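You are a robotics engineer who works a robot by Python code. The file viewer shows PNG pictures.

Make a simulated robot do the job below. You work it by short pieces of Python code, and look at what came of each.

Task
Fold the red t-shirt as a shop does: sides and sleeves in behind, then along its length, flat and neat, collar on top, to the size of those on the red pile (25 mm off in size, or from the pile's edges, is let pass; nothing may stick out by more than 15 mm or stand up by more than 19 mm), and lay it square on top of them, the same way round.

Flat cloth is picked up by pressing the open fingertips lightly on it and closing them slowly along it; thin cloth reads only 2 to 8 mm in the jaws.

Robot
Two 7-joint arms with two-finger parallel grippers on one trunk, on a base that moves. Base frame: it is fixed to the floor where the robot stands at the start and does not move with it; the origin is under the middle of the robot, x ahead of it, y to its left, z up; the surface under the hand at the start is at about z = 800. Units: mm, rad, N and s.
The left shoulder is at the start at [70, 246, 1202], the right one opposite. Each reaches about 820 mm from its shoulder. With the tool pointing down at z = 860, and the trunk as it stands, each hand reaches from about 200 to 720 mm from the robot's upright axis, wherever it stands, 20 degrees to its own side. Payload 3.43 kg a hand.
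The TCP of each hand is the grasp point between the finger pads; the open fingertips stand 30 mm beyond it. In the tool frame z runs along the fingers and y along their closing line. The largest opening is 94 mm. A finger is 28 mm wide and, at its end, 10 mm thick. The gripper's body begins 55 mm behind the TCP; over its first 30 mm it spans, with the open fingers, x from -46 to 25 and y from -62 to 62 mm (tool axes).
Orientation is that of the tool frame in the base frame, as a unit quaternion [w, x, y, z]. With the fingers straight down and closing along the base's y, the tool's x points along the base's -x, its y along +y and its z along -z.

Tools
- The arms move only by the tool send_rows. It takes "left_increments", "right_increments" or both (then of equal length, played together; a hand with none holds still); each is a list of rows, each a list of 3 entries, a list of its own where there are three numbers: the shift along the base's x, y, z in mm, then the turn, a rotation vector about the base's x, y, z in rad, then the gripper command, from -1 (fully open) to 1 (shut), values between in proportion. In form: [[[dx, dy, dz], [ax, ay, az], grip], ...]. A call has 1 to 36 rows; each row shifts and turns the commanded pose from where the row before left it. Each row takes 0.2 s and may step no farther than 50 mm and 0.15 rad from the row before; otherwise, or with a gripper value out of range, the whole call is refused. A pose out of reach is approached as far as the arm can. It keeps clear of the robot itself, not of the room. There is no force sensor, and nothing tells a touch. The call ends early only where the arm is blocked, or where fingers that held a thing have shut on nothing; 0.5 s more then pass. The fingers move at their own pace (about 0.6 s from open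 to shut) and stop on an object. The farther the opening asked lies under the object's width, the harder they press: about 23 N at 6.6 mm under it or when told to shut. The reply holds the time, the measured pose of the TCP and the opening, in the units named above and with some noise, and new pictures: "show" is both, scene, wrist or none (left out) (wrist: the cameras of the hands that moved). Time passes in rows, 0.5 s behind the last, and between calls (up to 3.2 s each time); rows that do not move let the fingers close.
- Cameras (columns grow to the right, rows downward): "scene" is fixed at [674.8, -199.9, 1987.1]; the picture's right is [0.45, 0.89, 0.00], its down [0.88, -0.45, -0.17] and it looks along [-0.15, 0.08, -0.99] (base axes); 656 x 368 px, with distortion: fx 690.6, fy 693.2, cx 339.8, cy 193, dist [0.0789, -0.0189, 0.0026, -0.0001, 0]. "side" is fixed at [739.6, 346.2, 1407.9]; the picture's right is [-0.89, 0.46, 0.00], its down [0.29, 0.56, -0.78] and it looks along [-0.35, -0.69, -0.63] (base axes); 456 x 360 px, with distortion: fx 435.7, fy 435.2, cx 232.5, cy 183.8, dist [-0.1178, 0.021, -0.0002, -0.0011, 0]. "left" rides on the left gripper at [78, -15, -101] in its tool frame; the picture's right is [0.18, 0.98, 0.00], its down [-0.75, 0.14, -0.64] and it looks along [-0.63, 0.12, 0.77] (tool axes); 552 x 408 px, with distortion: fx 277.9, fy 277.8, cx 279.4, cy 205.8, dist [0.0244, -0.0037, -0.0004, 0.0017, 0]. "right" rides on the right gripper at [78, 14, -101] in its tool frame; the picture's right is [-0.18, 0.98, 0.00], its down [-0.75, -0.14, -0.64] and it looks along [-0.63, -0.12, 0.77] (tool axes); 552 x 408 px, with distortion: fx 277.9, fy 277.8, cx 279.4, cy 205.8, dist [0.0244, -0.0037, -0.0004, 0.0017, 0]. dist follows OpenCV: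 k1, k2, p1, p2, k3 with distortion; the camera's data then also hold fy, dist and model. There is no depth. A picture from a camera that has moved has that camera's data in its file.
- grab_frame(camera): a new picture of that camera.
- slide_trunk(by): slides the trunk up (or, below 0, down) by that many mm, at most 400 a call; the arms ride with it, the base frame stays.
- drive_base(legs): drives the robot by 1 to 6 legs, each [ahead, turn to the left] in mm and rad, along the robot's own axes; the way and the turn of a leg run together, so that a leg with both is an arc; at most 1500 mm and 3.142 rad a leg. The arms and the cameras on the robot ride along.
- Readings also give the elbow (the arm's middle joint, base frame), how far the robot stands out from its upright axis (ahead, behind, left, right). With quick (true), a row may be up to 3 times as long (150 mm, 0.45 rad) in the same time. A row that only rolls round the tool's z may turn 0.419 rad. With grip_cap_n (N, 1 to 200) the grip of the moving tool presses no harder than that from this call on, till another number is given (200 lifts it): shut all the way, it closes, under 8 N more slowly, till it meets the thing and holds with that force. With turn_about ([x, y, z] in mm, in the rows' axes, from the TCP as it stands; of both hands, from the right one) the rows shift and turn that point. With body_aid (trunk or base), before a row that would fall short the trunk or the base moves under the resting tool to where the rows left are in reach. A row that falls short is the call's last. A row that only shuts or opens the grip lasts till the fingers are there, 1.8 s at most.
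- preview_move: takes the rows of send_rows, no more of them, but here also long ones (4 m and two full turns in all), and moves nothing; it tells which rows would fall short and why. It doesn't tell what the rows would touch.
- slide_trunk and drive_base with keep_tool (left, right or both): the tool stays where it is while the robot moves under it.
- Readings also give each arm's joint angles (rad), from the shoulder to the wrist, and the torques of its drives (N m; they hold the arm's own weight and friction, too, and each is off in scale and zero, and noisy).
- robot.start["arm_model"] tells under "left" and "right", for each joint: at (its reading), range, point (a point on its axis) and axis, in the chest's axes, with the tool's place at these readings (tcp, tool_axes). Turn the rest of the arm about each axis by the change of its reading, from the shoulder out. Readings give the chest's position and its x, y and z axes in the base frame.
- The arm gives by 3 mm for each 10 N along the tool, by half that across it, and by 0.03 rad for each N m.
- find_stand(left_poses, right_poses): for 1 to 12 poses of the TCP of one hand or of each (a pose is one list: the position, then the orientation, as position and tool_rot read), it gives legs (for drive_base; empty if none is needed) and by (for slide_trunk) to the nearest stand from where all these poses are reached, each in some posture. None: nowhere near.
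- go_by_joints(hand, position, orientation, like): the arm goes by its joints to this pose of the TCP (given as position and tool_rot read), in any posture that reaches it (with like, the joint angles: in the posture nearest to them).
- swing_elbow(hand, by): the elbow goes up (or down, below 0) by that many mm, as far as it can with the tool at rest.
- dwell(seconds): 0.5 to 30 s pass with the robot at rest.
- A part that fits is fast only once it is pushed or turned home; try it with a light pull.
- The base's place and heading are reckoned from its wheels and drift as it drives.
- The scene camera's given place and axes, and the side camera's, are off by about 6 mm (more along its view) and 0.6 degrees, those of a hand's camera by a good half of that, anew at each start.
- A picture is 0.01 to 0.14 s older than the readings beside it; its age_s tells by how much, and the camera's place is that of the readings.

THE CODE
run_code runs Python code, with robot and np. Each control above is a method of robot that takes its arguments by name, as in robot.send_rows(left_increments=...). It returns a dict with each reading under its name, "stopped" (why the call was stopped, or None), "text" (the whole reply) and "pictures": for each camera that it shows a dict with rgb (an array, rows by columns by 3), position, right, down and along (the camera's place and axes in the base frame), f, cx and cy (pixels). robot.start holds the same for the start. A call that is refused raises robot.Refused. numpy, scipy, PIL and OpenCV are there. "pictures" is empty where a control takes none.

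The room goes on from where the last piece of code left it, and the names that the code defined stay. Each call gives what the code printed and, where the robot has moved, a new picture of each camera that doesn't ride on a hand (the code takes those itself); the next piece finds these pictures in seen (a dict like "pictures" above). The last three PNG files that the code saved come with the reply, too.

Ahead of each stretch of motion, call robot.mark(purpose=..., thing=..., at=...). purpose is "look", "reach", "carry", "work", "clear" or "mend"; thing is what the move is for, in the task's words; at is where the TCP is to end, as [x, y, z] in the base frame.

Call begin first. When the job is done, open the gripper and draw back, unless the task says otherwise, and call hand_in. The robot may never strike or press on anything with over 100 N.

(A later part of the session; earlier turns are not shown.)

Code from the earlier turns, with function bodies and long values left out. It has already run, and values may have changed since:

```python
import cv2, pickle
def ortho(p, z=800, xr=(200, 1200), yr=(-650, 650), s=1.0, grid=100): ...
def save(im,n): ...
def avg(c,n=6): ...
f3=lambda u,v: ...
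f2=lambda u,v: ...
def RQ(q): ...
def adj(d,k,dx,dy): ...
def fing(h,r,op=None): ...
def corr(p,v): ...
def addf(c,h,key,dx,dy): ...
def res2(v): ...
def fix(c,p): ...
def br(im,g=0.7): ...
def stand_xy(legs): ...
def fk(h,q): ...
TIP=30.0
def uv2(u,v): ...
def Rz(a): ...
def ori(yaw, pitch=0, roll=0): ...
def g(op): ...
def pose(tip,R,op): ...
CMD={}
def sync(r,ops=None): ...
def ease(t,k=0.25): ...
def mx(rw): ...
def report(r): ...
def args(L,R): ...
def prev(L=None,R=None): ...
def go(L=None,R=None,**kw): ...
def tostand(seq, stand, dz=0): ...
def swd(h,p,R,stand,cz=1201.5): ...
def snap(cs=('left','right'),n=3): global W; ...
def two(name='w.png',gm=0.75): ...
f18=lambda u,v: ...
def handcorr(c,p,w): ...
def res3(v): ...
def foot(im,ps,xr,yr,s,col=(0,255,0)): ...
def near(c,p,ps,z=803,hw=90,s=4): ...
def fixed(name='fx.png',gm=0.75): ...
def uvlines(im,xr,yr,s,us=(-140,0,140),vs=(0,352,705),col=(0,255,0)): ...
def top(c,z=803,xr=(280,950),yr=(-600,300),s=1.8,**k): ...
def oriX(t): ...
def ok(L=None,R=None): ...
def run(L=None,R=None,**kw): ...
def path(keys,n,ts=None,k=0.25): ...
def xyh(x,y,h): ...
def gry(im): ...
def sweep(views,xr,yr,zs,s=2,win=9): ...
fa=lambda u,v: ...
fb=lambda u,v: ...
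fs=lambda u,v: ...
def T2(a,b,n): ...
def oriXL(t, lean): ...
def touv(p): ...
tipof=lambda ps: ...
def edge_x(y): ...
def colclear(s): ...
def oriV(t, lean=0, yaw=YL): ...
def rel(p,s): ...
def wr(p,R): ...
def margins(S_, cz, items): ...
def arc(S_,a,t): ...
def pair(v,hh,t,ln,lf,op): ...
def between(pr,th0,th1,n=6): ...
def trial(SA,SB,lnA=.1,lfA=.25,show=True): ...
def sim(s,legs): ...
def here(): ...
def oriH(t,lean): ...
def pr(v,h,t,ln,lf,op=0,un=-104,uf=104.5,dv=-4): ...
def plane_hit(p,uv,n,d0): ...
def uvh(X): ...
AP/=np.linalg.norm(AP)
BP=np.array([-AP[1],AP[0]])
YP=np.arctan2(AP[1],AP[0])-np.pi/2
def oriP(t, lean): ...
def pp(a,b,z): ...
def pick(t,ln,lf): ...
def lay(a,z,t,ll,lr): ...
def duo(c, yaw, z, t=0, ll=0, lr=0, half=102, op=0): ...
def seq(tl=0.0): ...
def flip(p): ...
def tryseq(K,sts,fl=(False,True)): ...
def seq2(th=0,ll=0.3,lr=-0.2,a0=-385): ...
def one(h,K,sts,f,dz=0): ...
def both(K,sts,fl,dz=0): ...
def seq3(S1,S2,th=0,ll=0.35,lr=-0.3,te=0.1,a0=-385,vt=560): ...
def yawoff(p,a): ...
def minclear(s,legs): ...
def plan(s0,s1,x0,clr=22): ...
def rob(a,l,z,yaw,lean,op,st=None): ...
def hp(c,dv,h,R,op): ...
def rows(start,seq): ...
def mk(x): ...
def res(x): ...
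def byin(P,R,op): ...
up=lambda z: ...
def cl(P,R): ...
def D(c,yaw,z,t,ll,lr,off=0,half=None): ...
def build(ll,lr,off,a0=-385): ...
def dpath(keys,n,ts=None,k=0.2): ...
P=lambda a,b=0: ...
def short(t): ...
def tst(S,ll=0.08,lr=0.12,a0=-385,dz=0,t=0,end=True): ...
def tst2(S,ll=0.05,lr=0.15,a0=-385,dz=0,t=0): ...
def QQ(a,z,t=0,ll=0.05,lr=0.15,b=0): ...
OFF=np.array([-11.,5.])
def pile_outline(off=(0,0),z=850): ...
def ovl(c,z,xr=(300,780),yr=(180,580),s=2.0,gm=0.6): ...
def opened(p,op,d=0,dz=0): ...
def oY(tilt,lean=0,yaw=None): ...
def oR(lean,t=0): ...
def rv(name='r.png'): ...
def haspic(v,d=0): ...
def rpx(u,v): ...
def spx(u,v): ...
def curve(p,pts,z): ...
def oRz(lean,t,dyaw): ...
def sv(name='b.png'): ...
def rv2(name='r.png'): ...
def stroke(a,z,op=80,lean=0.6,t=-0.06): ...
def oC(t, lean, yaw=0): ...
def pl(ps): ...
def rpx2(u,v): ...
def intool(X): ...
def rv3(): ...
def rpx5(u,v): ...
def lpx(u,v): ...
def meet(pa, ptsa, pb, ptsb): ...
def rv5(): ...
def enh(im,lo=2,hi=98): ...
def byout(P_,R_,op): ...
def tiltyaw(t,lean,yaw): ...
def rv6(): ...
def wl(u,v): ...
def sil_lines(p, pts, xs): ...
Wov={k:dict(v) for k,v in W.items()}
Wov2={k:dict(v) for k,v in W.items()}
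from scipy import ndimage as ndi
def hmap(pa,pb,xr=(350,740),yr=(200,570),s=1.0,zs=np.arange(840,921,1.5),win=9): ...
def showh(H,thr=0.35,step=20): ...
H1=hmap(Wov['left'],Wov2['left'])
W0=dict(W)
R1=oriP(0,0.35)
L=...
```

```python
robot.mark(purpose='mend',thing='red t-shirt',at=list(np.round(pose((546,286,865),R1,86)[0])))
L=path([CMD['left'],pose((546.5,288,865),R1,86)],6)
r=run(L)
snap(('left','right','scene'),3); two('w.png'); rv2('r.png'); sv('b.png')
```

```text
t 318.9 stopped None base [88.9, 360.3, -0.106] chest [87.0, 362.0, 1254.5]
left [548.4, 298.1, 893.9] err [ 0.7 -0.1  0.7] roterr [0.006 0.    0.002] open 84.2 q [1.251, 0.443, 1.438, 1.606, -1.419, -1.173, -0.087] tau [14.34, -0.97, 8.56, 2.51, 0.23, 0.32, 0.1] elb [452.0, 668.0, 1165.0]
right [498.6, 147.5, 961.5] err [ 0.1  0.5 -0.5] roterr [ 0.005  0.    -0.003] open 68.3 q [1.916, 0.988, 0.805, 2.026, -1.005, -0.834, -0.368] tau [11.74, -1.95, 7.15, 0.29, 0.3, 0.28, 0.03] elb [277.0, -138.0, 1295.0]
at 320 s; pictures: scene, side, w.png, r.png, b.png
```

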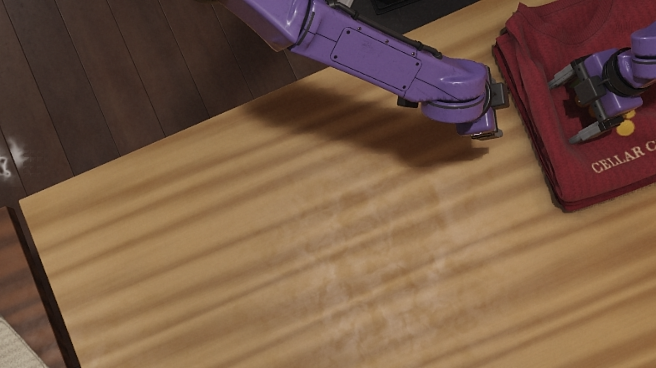

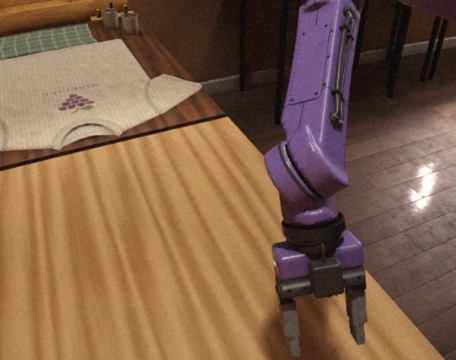

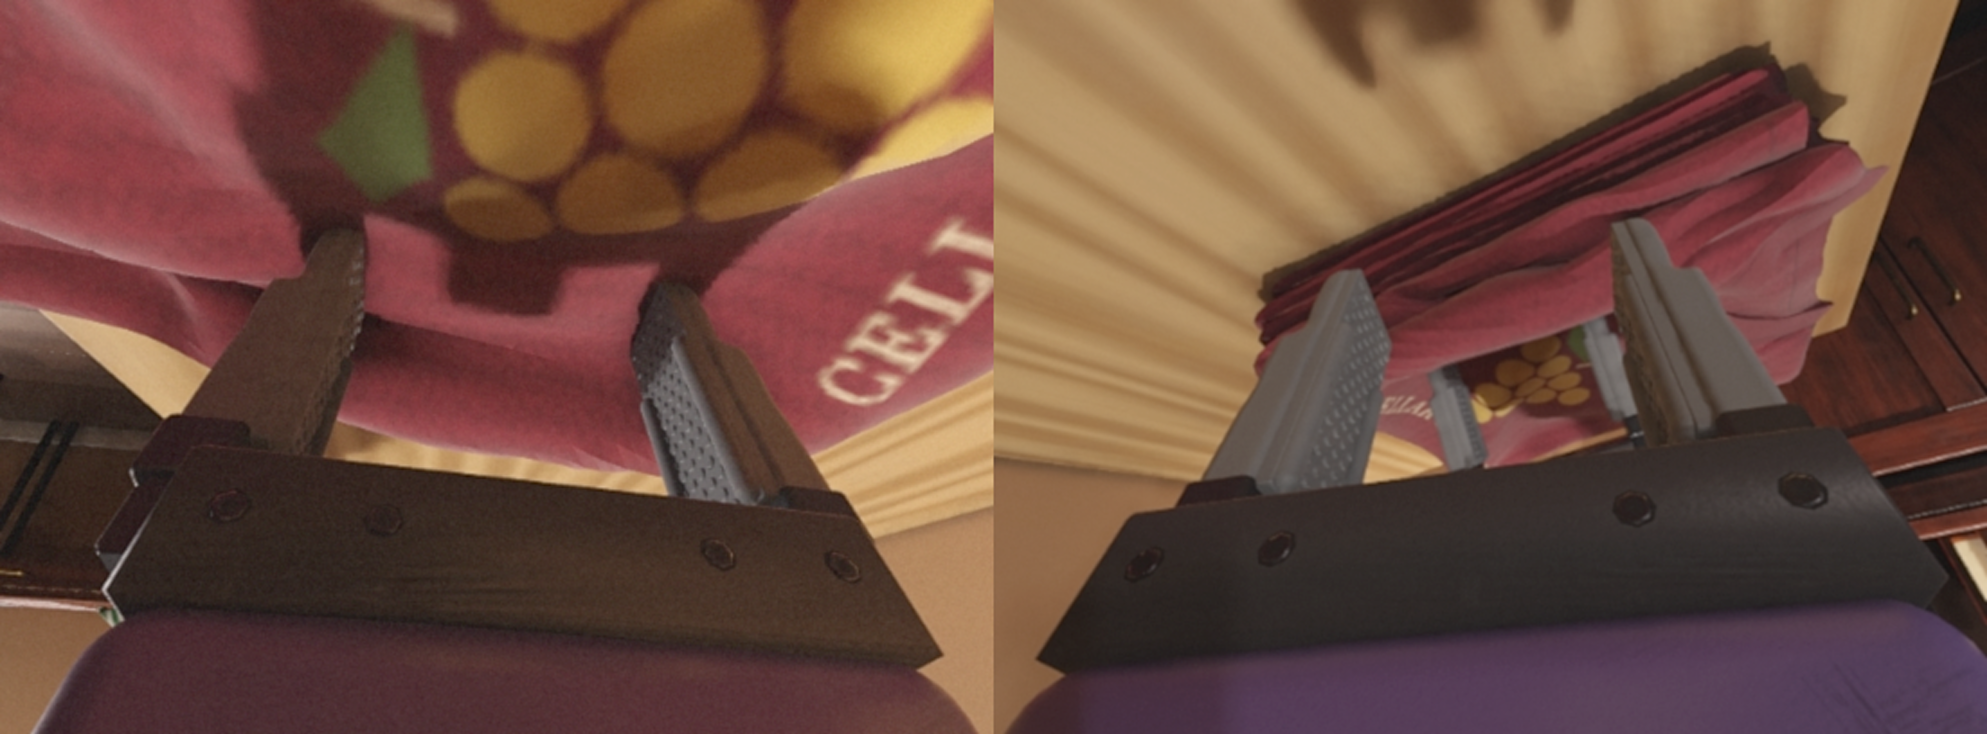

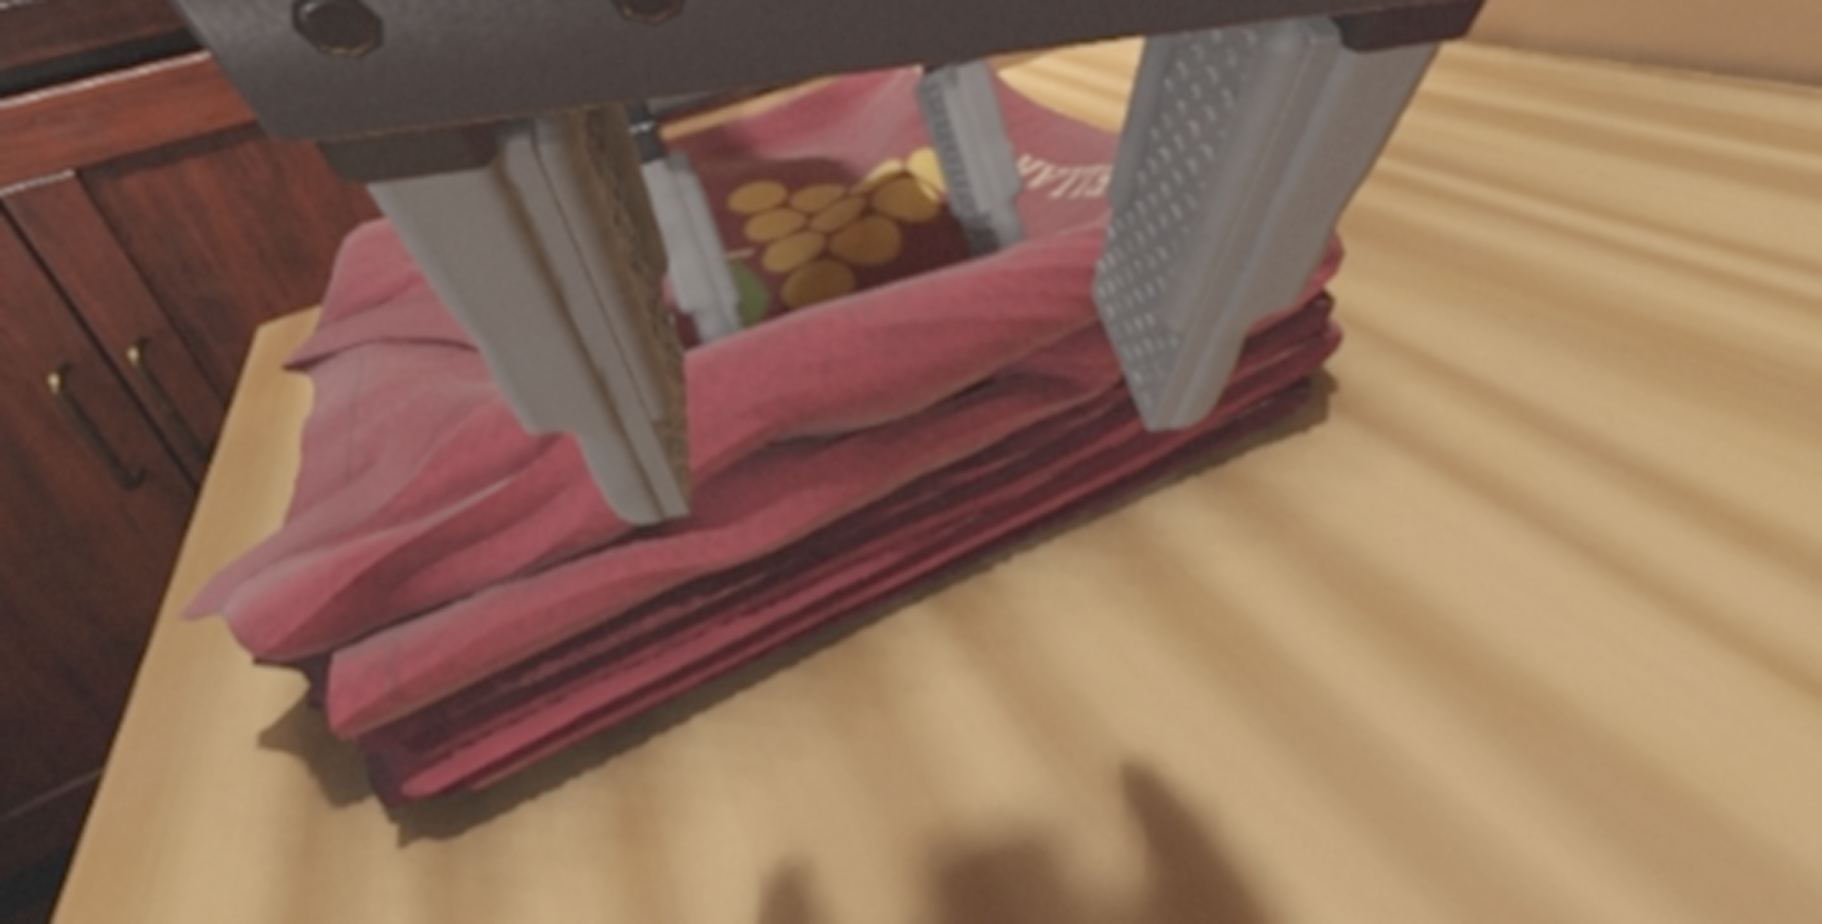

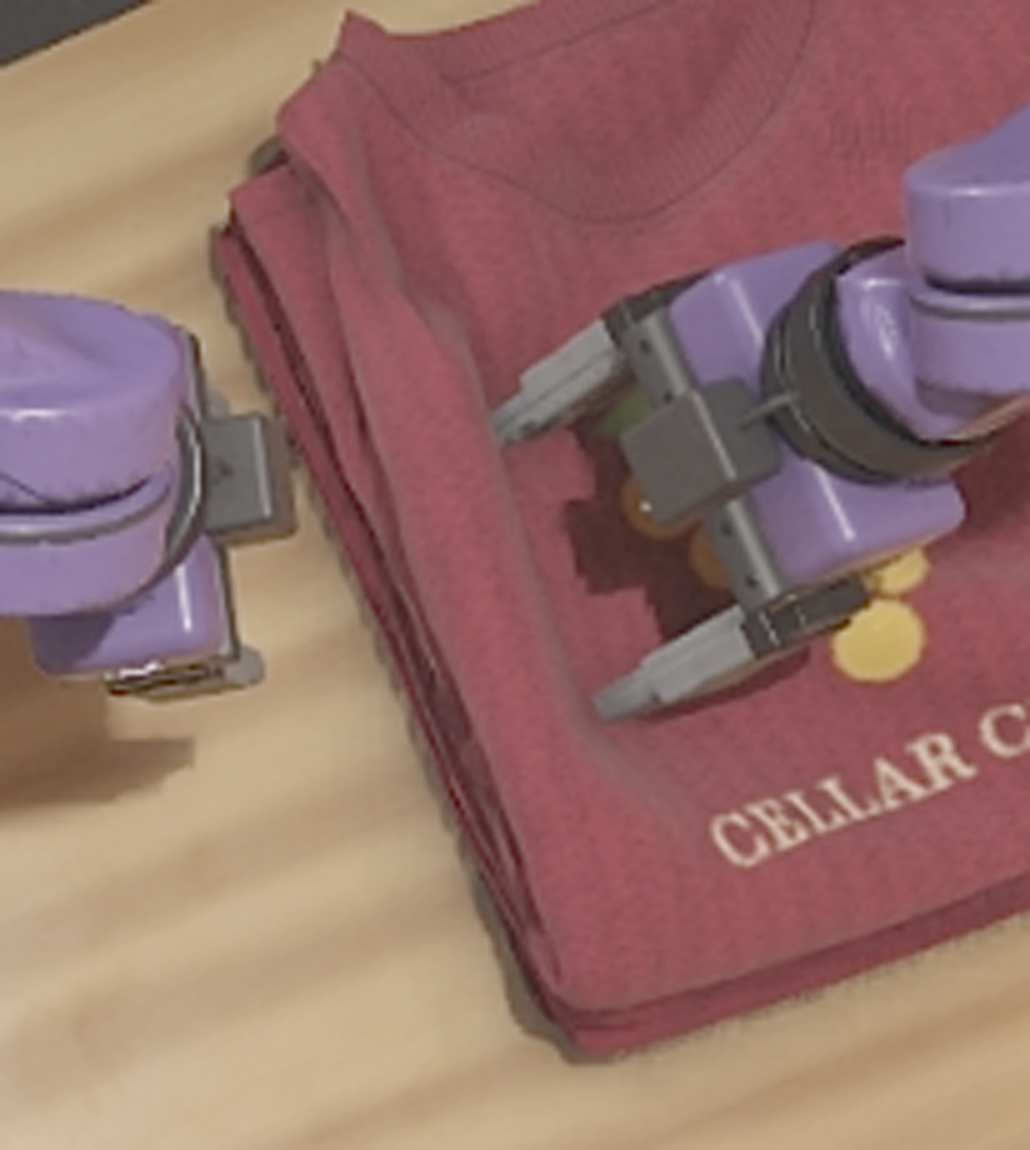

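```python
W1=dict(W)
a=ovl('scene',870,xr=(330,760),yr=(180,460),s=2.4)
Wk=W; W=W0; b=ovl('scene',870,xr=(330,760),yr=(180,460),s=2.4); W=Wk
save(np.hstack([b,a]),'o.png')
save(cv2.resize(br(W['left']['rgb'],0.7),None,fx=2.5,fy=2.5,interpolation=cv2.INTER_CUBIC),'l.png')
```

```text
at 320 s; pictures: o.png, l.png
```

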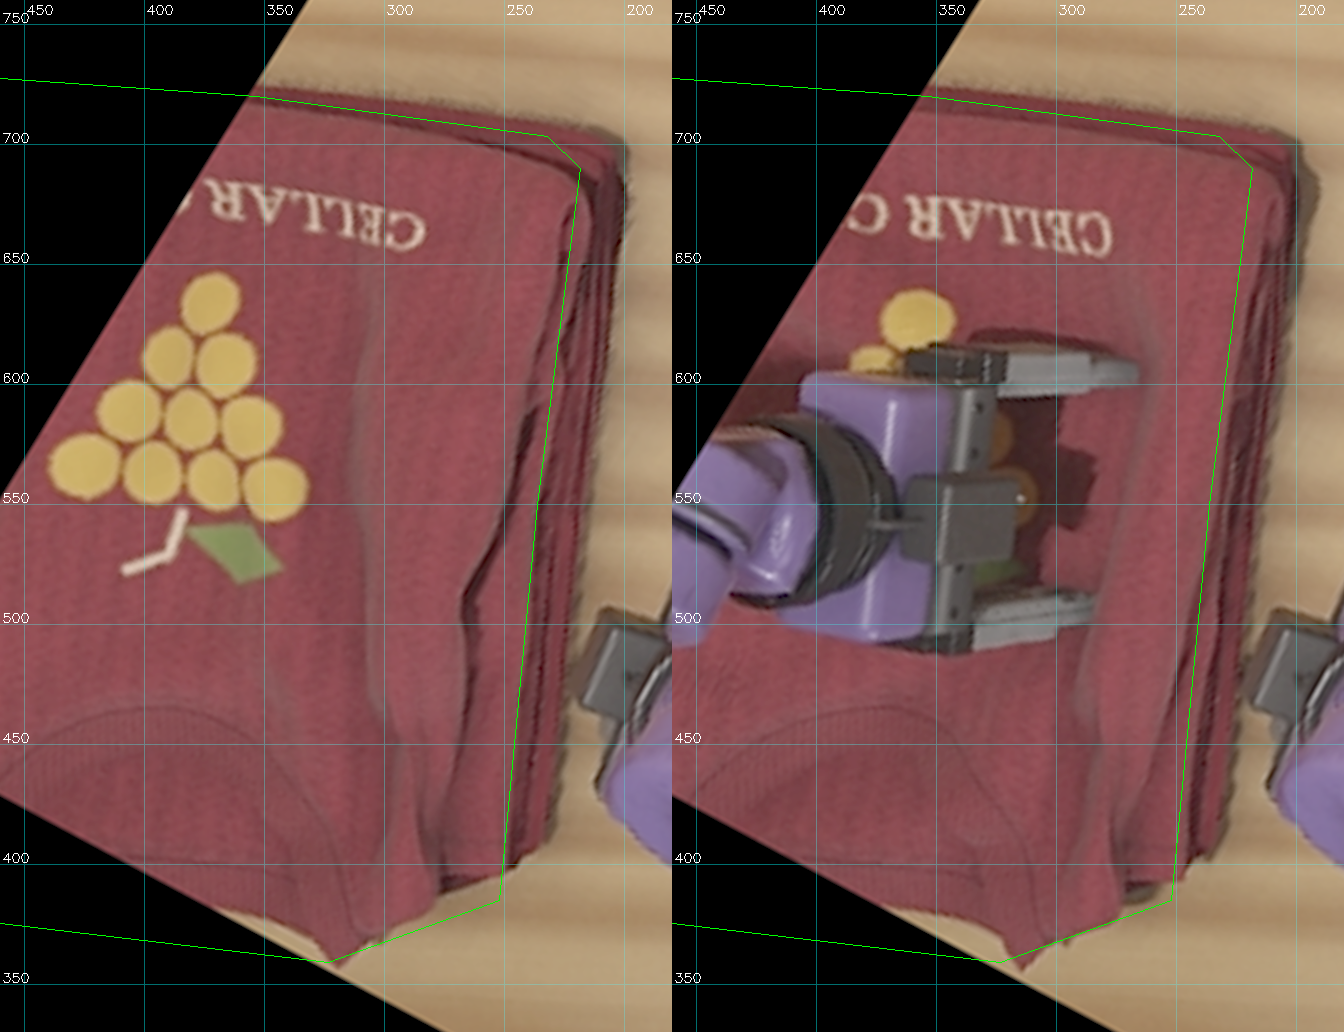

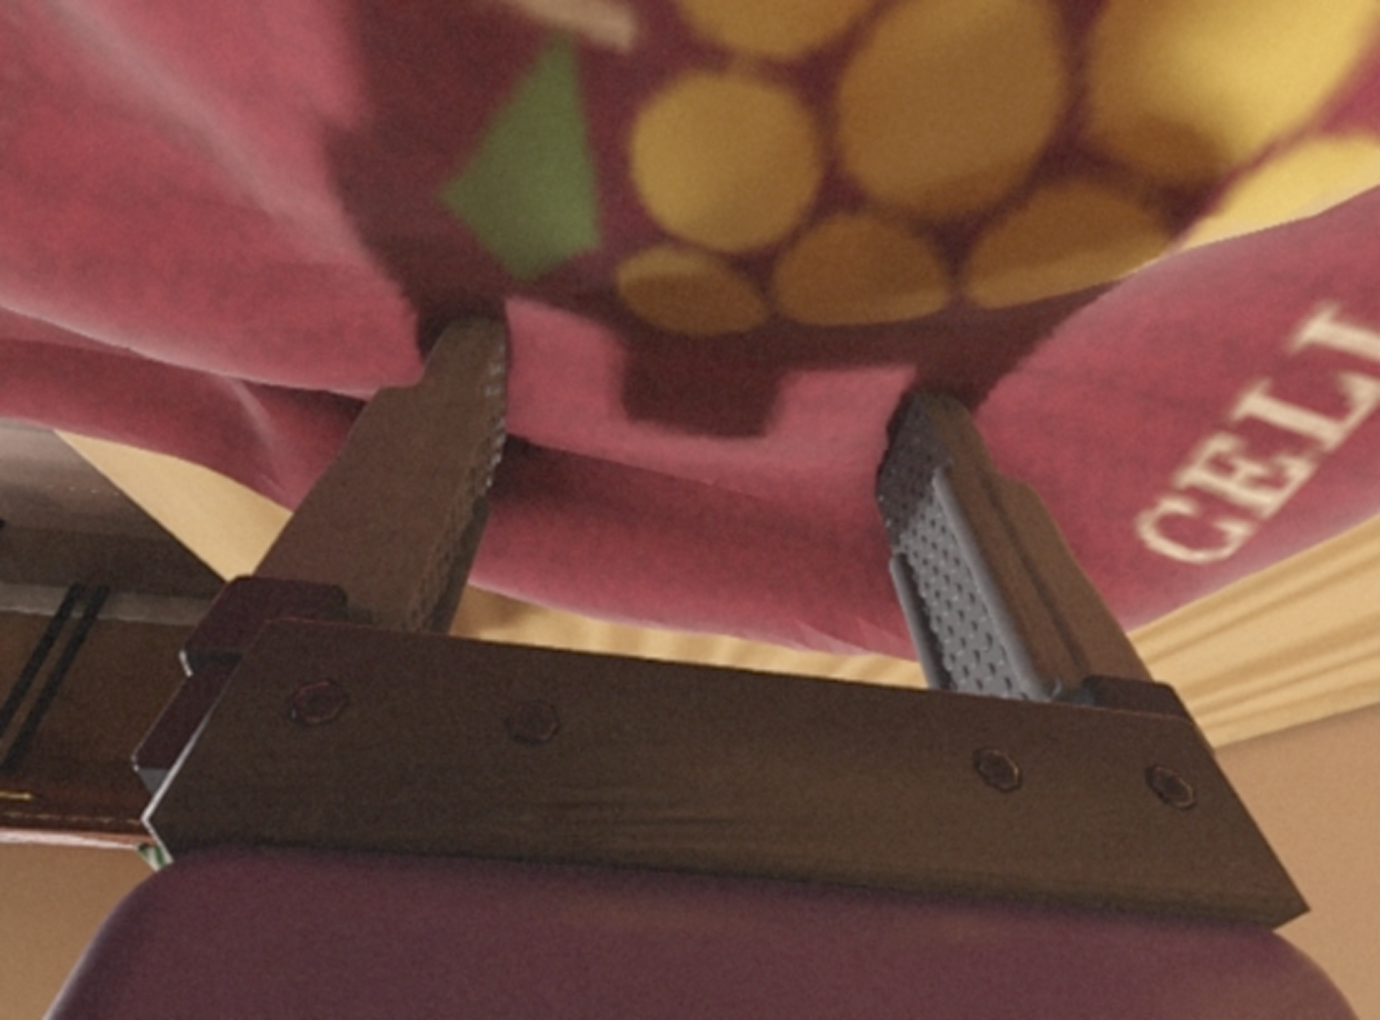

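```python
robot.mark(purpose='mend',thing='red t-shirt',at=list(np.round(pose((545,272,918),R1,86)[0])))
L=path([CMD['left'],pose((547,294,890),R1,86),pose((545,272,918),R1,86)],7)
r=run(L)
snap(('left','right','scene'),3); two('w.png'); rv2('r.png'); sv('b.png')
```

```text
t 321.8 stopped None base [88.9, 360.3, -0.106] chest [87.0, 361.9, 1254.3]
left [546.8, 281.7, 946.9] err [ 0.6 -0.5  0.7] roterr [ 0.005 -0.003  0.   ] open 86.8 q [1.346, 0.424, 1.47, 1.656, -1.328, -1.262, -0.002] tau [13.91, -0.62, 8.79, 1.37, 0.11, 0.32, 0.01] elb [460.0, 662.0, 1190.0]
right [498.6, 147.4, 961.4] err [ 0.1  0.4 -0.6] roterr [ 0.005  0.    -0.003] open 68.3 q [1.918, 0.988, 0.805, 2.026, -1.004, -0.834, -0.367] tau [12.02, -1.76, 7.08, 0.24, 0.26, 0.3, 0.05] elb [277.0, -138.0, 1295.0]
at 322 s; pictures: scene, side, w.png, r.png, b.png
```

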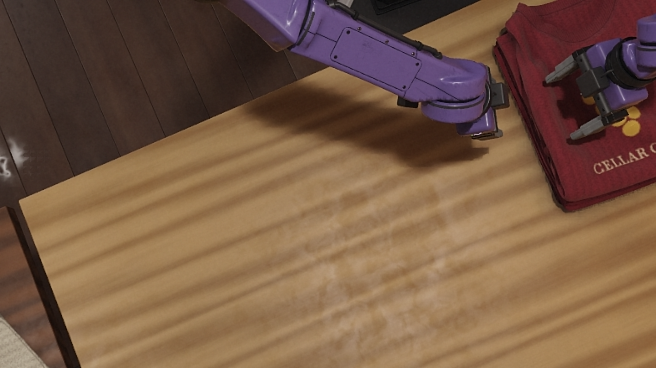

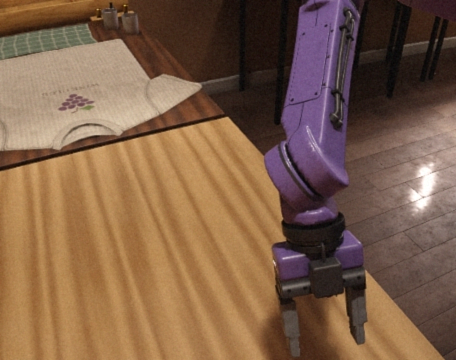

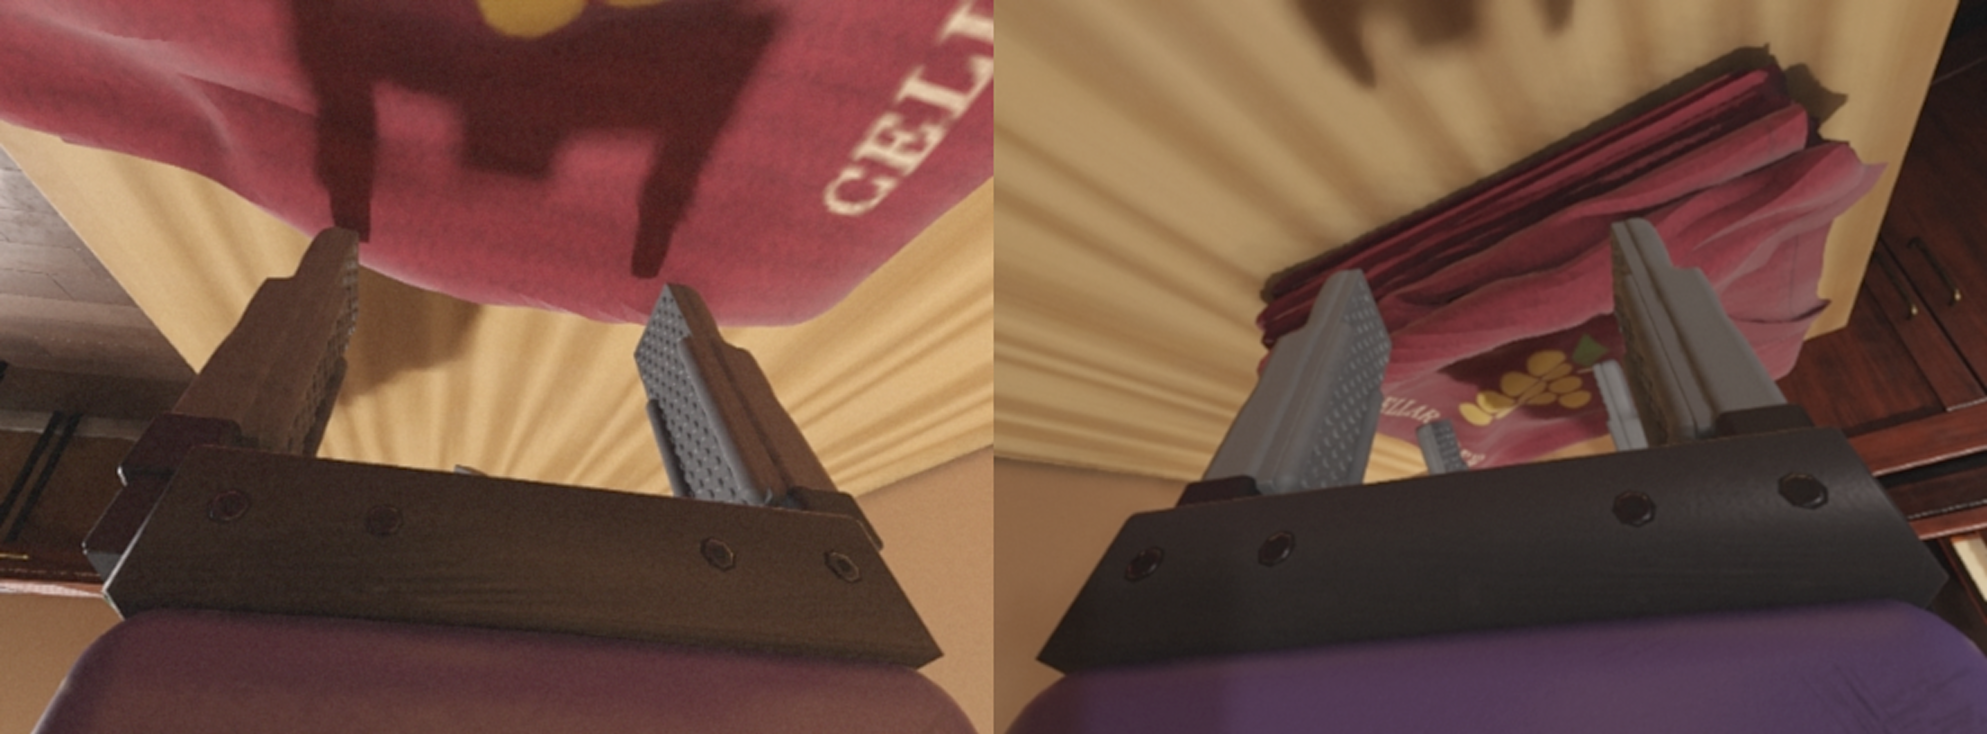

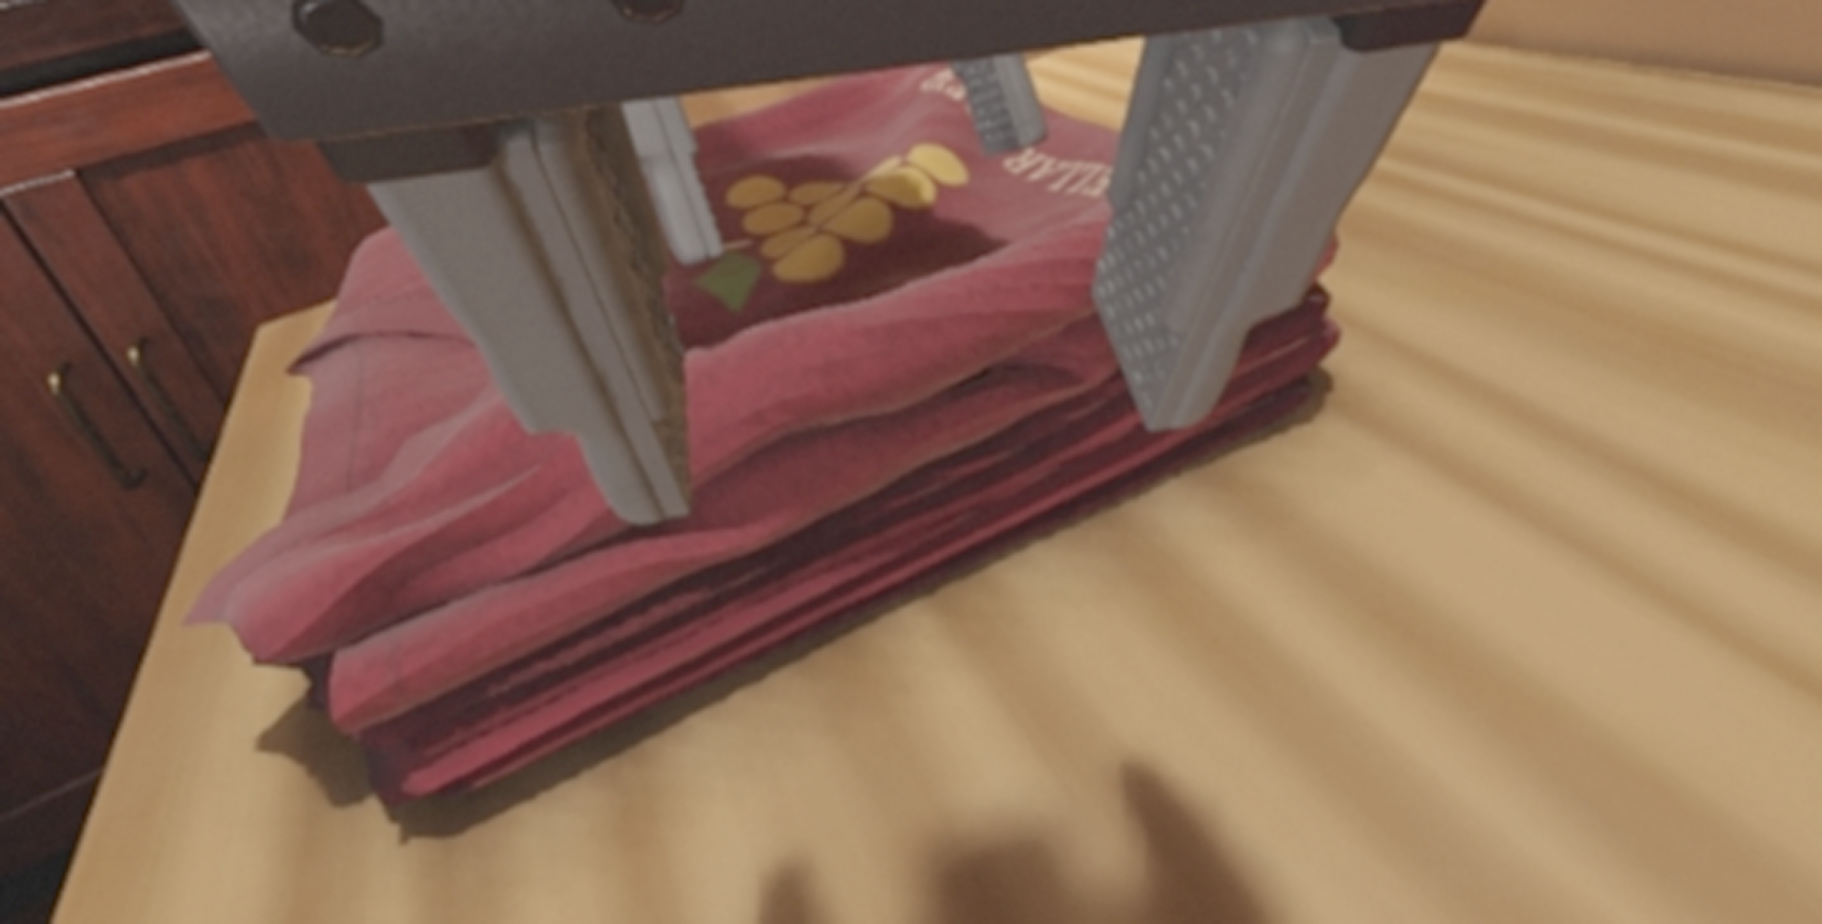

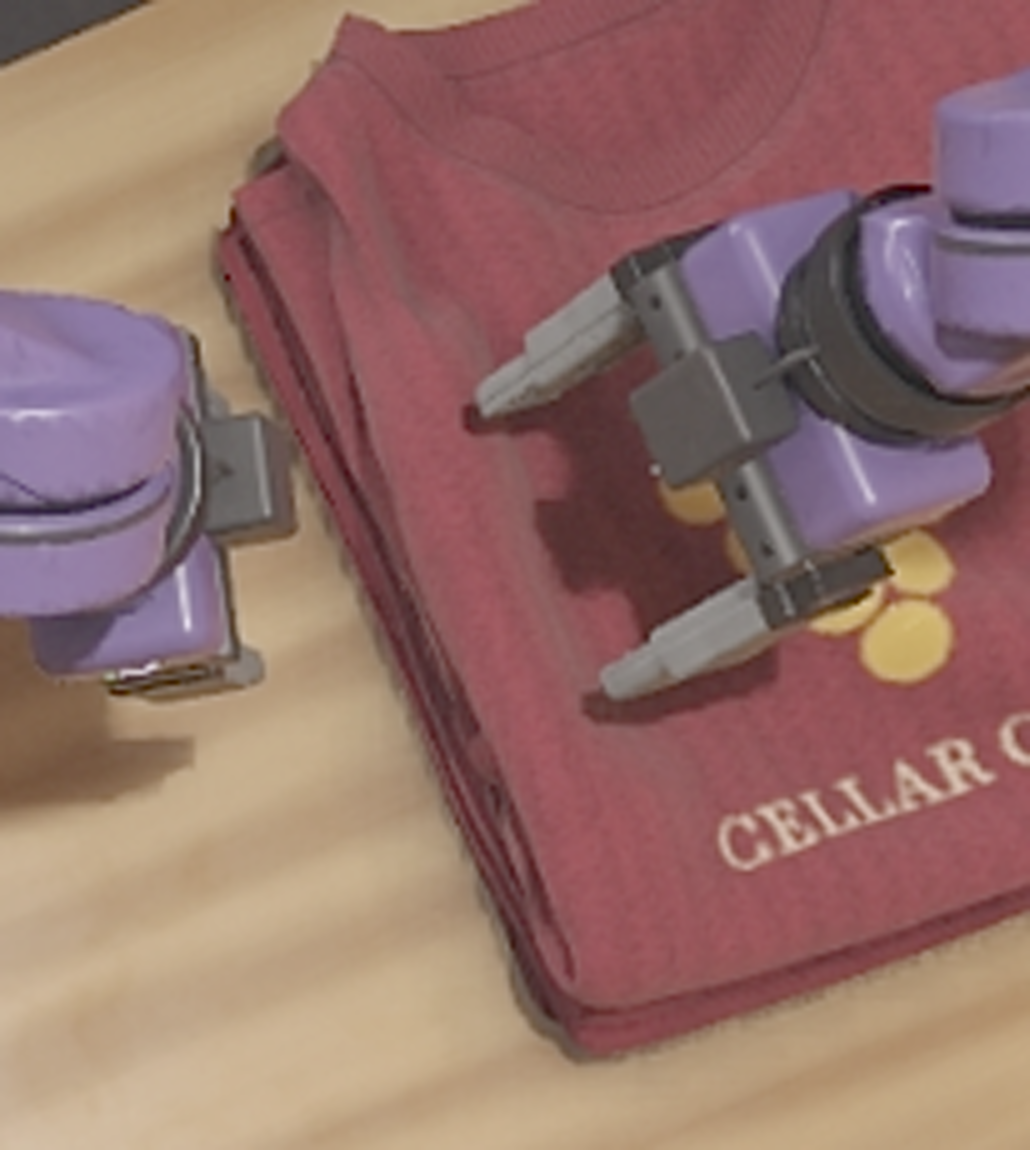

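```python
W2=dict(W)
xs=np.arange(460,661,20)
A=sil_lines(W['right'],[rpx2(*p) for p in [(690,352),(740,335),(800,318),(860,300),(920,280),(980,257),(1040,238),(1100,222)]],xs)
B=sil_lines(W['left'],[wl(*p) for p in [(60,140),(130,155),(200,172),(260,210),(310,232),(370,265),(430,288),(480,303),(530,308),(580,318),(630,323),(740,326),(800,322)]],xs)
print(xs)
for z in A: print(z,'R',A[z]); print(z,'L',B[z])
print(W['left']['position'],W['right']['position'])
showh(hmap(W['left'],W['scene'],xr=(380,720),yr=(200,380),win=8),thr=0.25,step=10)
```

```text
[460 480 500 520 540 560 580 600 620 640 660]
870 R [ nan  nan 318. 314. 308. 304. 300. 298. 293. 287.  nan]
870 L [246. 232. 220. 211. 206. 205. 201. 200. 201. 203. 204.]
880 R [ nan  nan 300. 295. 289. 285. 283. 279. 273.  nan  nan]
880 L [260. 247. 233. 224. 218. 218. 214. 213. 214. 216. 219.]
890 R [ nan  nan 281. 276. 270. 267. 265. 260.  nan  nan  nan]
890 L [275. 261. 247. 237. 231. 230. 227. 226. 228. 230. 234.]
900 R [ nan  nan 262. 257. 252. 249. 246. 240.  nan  nan  nan]
900 L [291. 275. 260. 250. 244. 243. 240. 240. 242. 244.  nan]
910 R [ nan  nan 243. 238. 233. 231. 226.  nan  nan  nan  nan]
910 L [302. 288. 274. 264. 257. 256. 253. 253. 255. 259.  nan]
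[ 544.32458415  391.53052278 1015.15638197] [ 454.03389224   45.31444533 1020.62364211]
   x 360 350 340 330 320 310 300 290 280 270 260 250 240 230 220 210
 700   .   .   .   .   .   .  43   .   .  40  40  74  95   .  92  92
 690   .   .   .   .   .   .   .   .  76   .  76  74  74   .   .  76
 680   .   .   .   .   .  43   .   .  50  98   .   .   .   .   .  53
 670   .   .   .   .   .   .   .  70  50  52   .   .  46  62 103  53
 660   .   .   .   .  77  65  94   .   . 119  71   .  49  64  64   .
 650   .   .   .  59  61  64 104 104 104 106 119   .  67  64   .  88
 640   .   .   .  59  61  62  52  52  95 106  46  89  70  70   .  88
 630   .   .   .   .  49  50  52  53  55  97  97  65  68  68   .  62
 620   . 118   .   .  49  50  52  55  56  61   .  67  67   .   .   .
 610   .   . 118   . 118  52  52  55  58  68 119   .   .  77   .   .
 600   .   . 119 119   .   .   .   .   .  49   .   .  83   .  77  73
 590   .   .   .   .  91  91 107 107 107 107 107  40  41  77  77  73
 580   .   .   .   .  91  89  67  67 107 107  65  41  41  76  74  74
 570   .   .   .   .  89  67  67  67  65  65  65  41  40  74  73   .
 560   .   .   .   . 109  67  67  59 113  97 112  82  58  73  73   .
 550   .   .   .   .  68  67  43  43  71  97 112  55  58  74  52   .
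 540   .   .   .   .   . 101  43  43  71  97  55  55  73  74   .   .
 530   .   .   .   .  80  70  70 110 119  53  82  95  58  88  68 101
 520   .   .   .   .  80  68  68  68  53  53  83  95  88  88  68  79
 510   .   .   .  98 119 119   .   .  53  53  83  65  88  88  67  67
 500   .   .   .   .   .   .   .   .   .   .  65  86  86  88   .  67
 490   .   .   .   .   .   .   . 116 119 118   .   .  86  80   .   .
 480   .   .   . 116 107  59  58  61   .   .   .   .   .  80   .   .
 470   .   .   .   .   .  79  79  59  49   .  67   .   .  80   .   .
 460   .   .   .   .   .  79  40  59   . 104  67  70   .   .   .   .
 450   .   .   .   .   .  77  77  44  85 110  67  56  58   .   .   .
 440   .   .   .   .   .   .   .  44   .   .  65  55   .   .   .   .
 430   .   .   .   .   .  73  73  85   .   .   .   .   .  61   .   .
 420   .   .   .   .   .   .  73  83   .   .   . 118   .   .   .   .
 410   .   .   .   .   .  68  73  83   .   .   .   .   .   .   .   .
 400   .   .   .   .   .   .  40  40  53  65   .   .   .   .   .   .
 390   .   .   .   .   .   .  40  40  52  64   .   .   .   .   .   .
at 322 s; pictures: none, as the robot has not moved
```

```python
R2=oriP(0,0.30)
robot.mark(purpose='mend',thing='red t-shirt',at=list(np.round(pose((548,254,864),R2,80)[0])))
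L=path([CMD['left'],pose((547,256,898),R2,82),pose((547,254,864),R2,80)],8)
r=run(L)
snap(('left','right','scene'),3); two('w.png'); rv2('r.png'); sv('b.png')
```

```text
t 324.4 stopped None base [88.9, 360.3, -0.106] chest [86.9, 361.9, 1254.2]
left [548.5, 262.0, 893.6] err [ 0.5 -0.8  0.9] roterr [-0.002 -0.005  0.002] open 77.9 q [1.257, 0.305, 1.44, 1.499, -1.419, -1.229, -0.024] tau [14.51, -1.09, 8.19, 1.85, 0.2, 0.14, 0.03] elb [458.0, 628.0, 1163.0]
right [498.5, 147.4, 961.4] err [-0.   0.4 -0.6] roterr [ 0.005  0.    -0.003] open 68.3 q [1.916, 0.99, 0.805, 2.026, -1.004, -0.834, -0.367] tau [12.08, -2.17, 6.96, 0.3, 0.31, 0.27, 0.07] elb [277.0, -138.0, 1295.0]
at 325 s; pictures: scene, side, w.png, r.png, b.png
```

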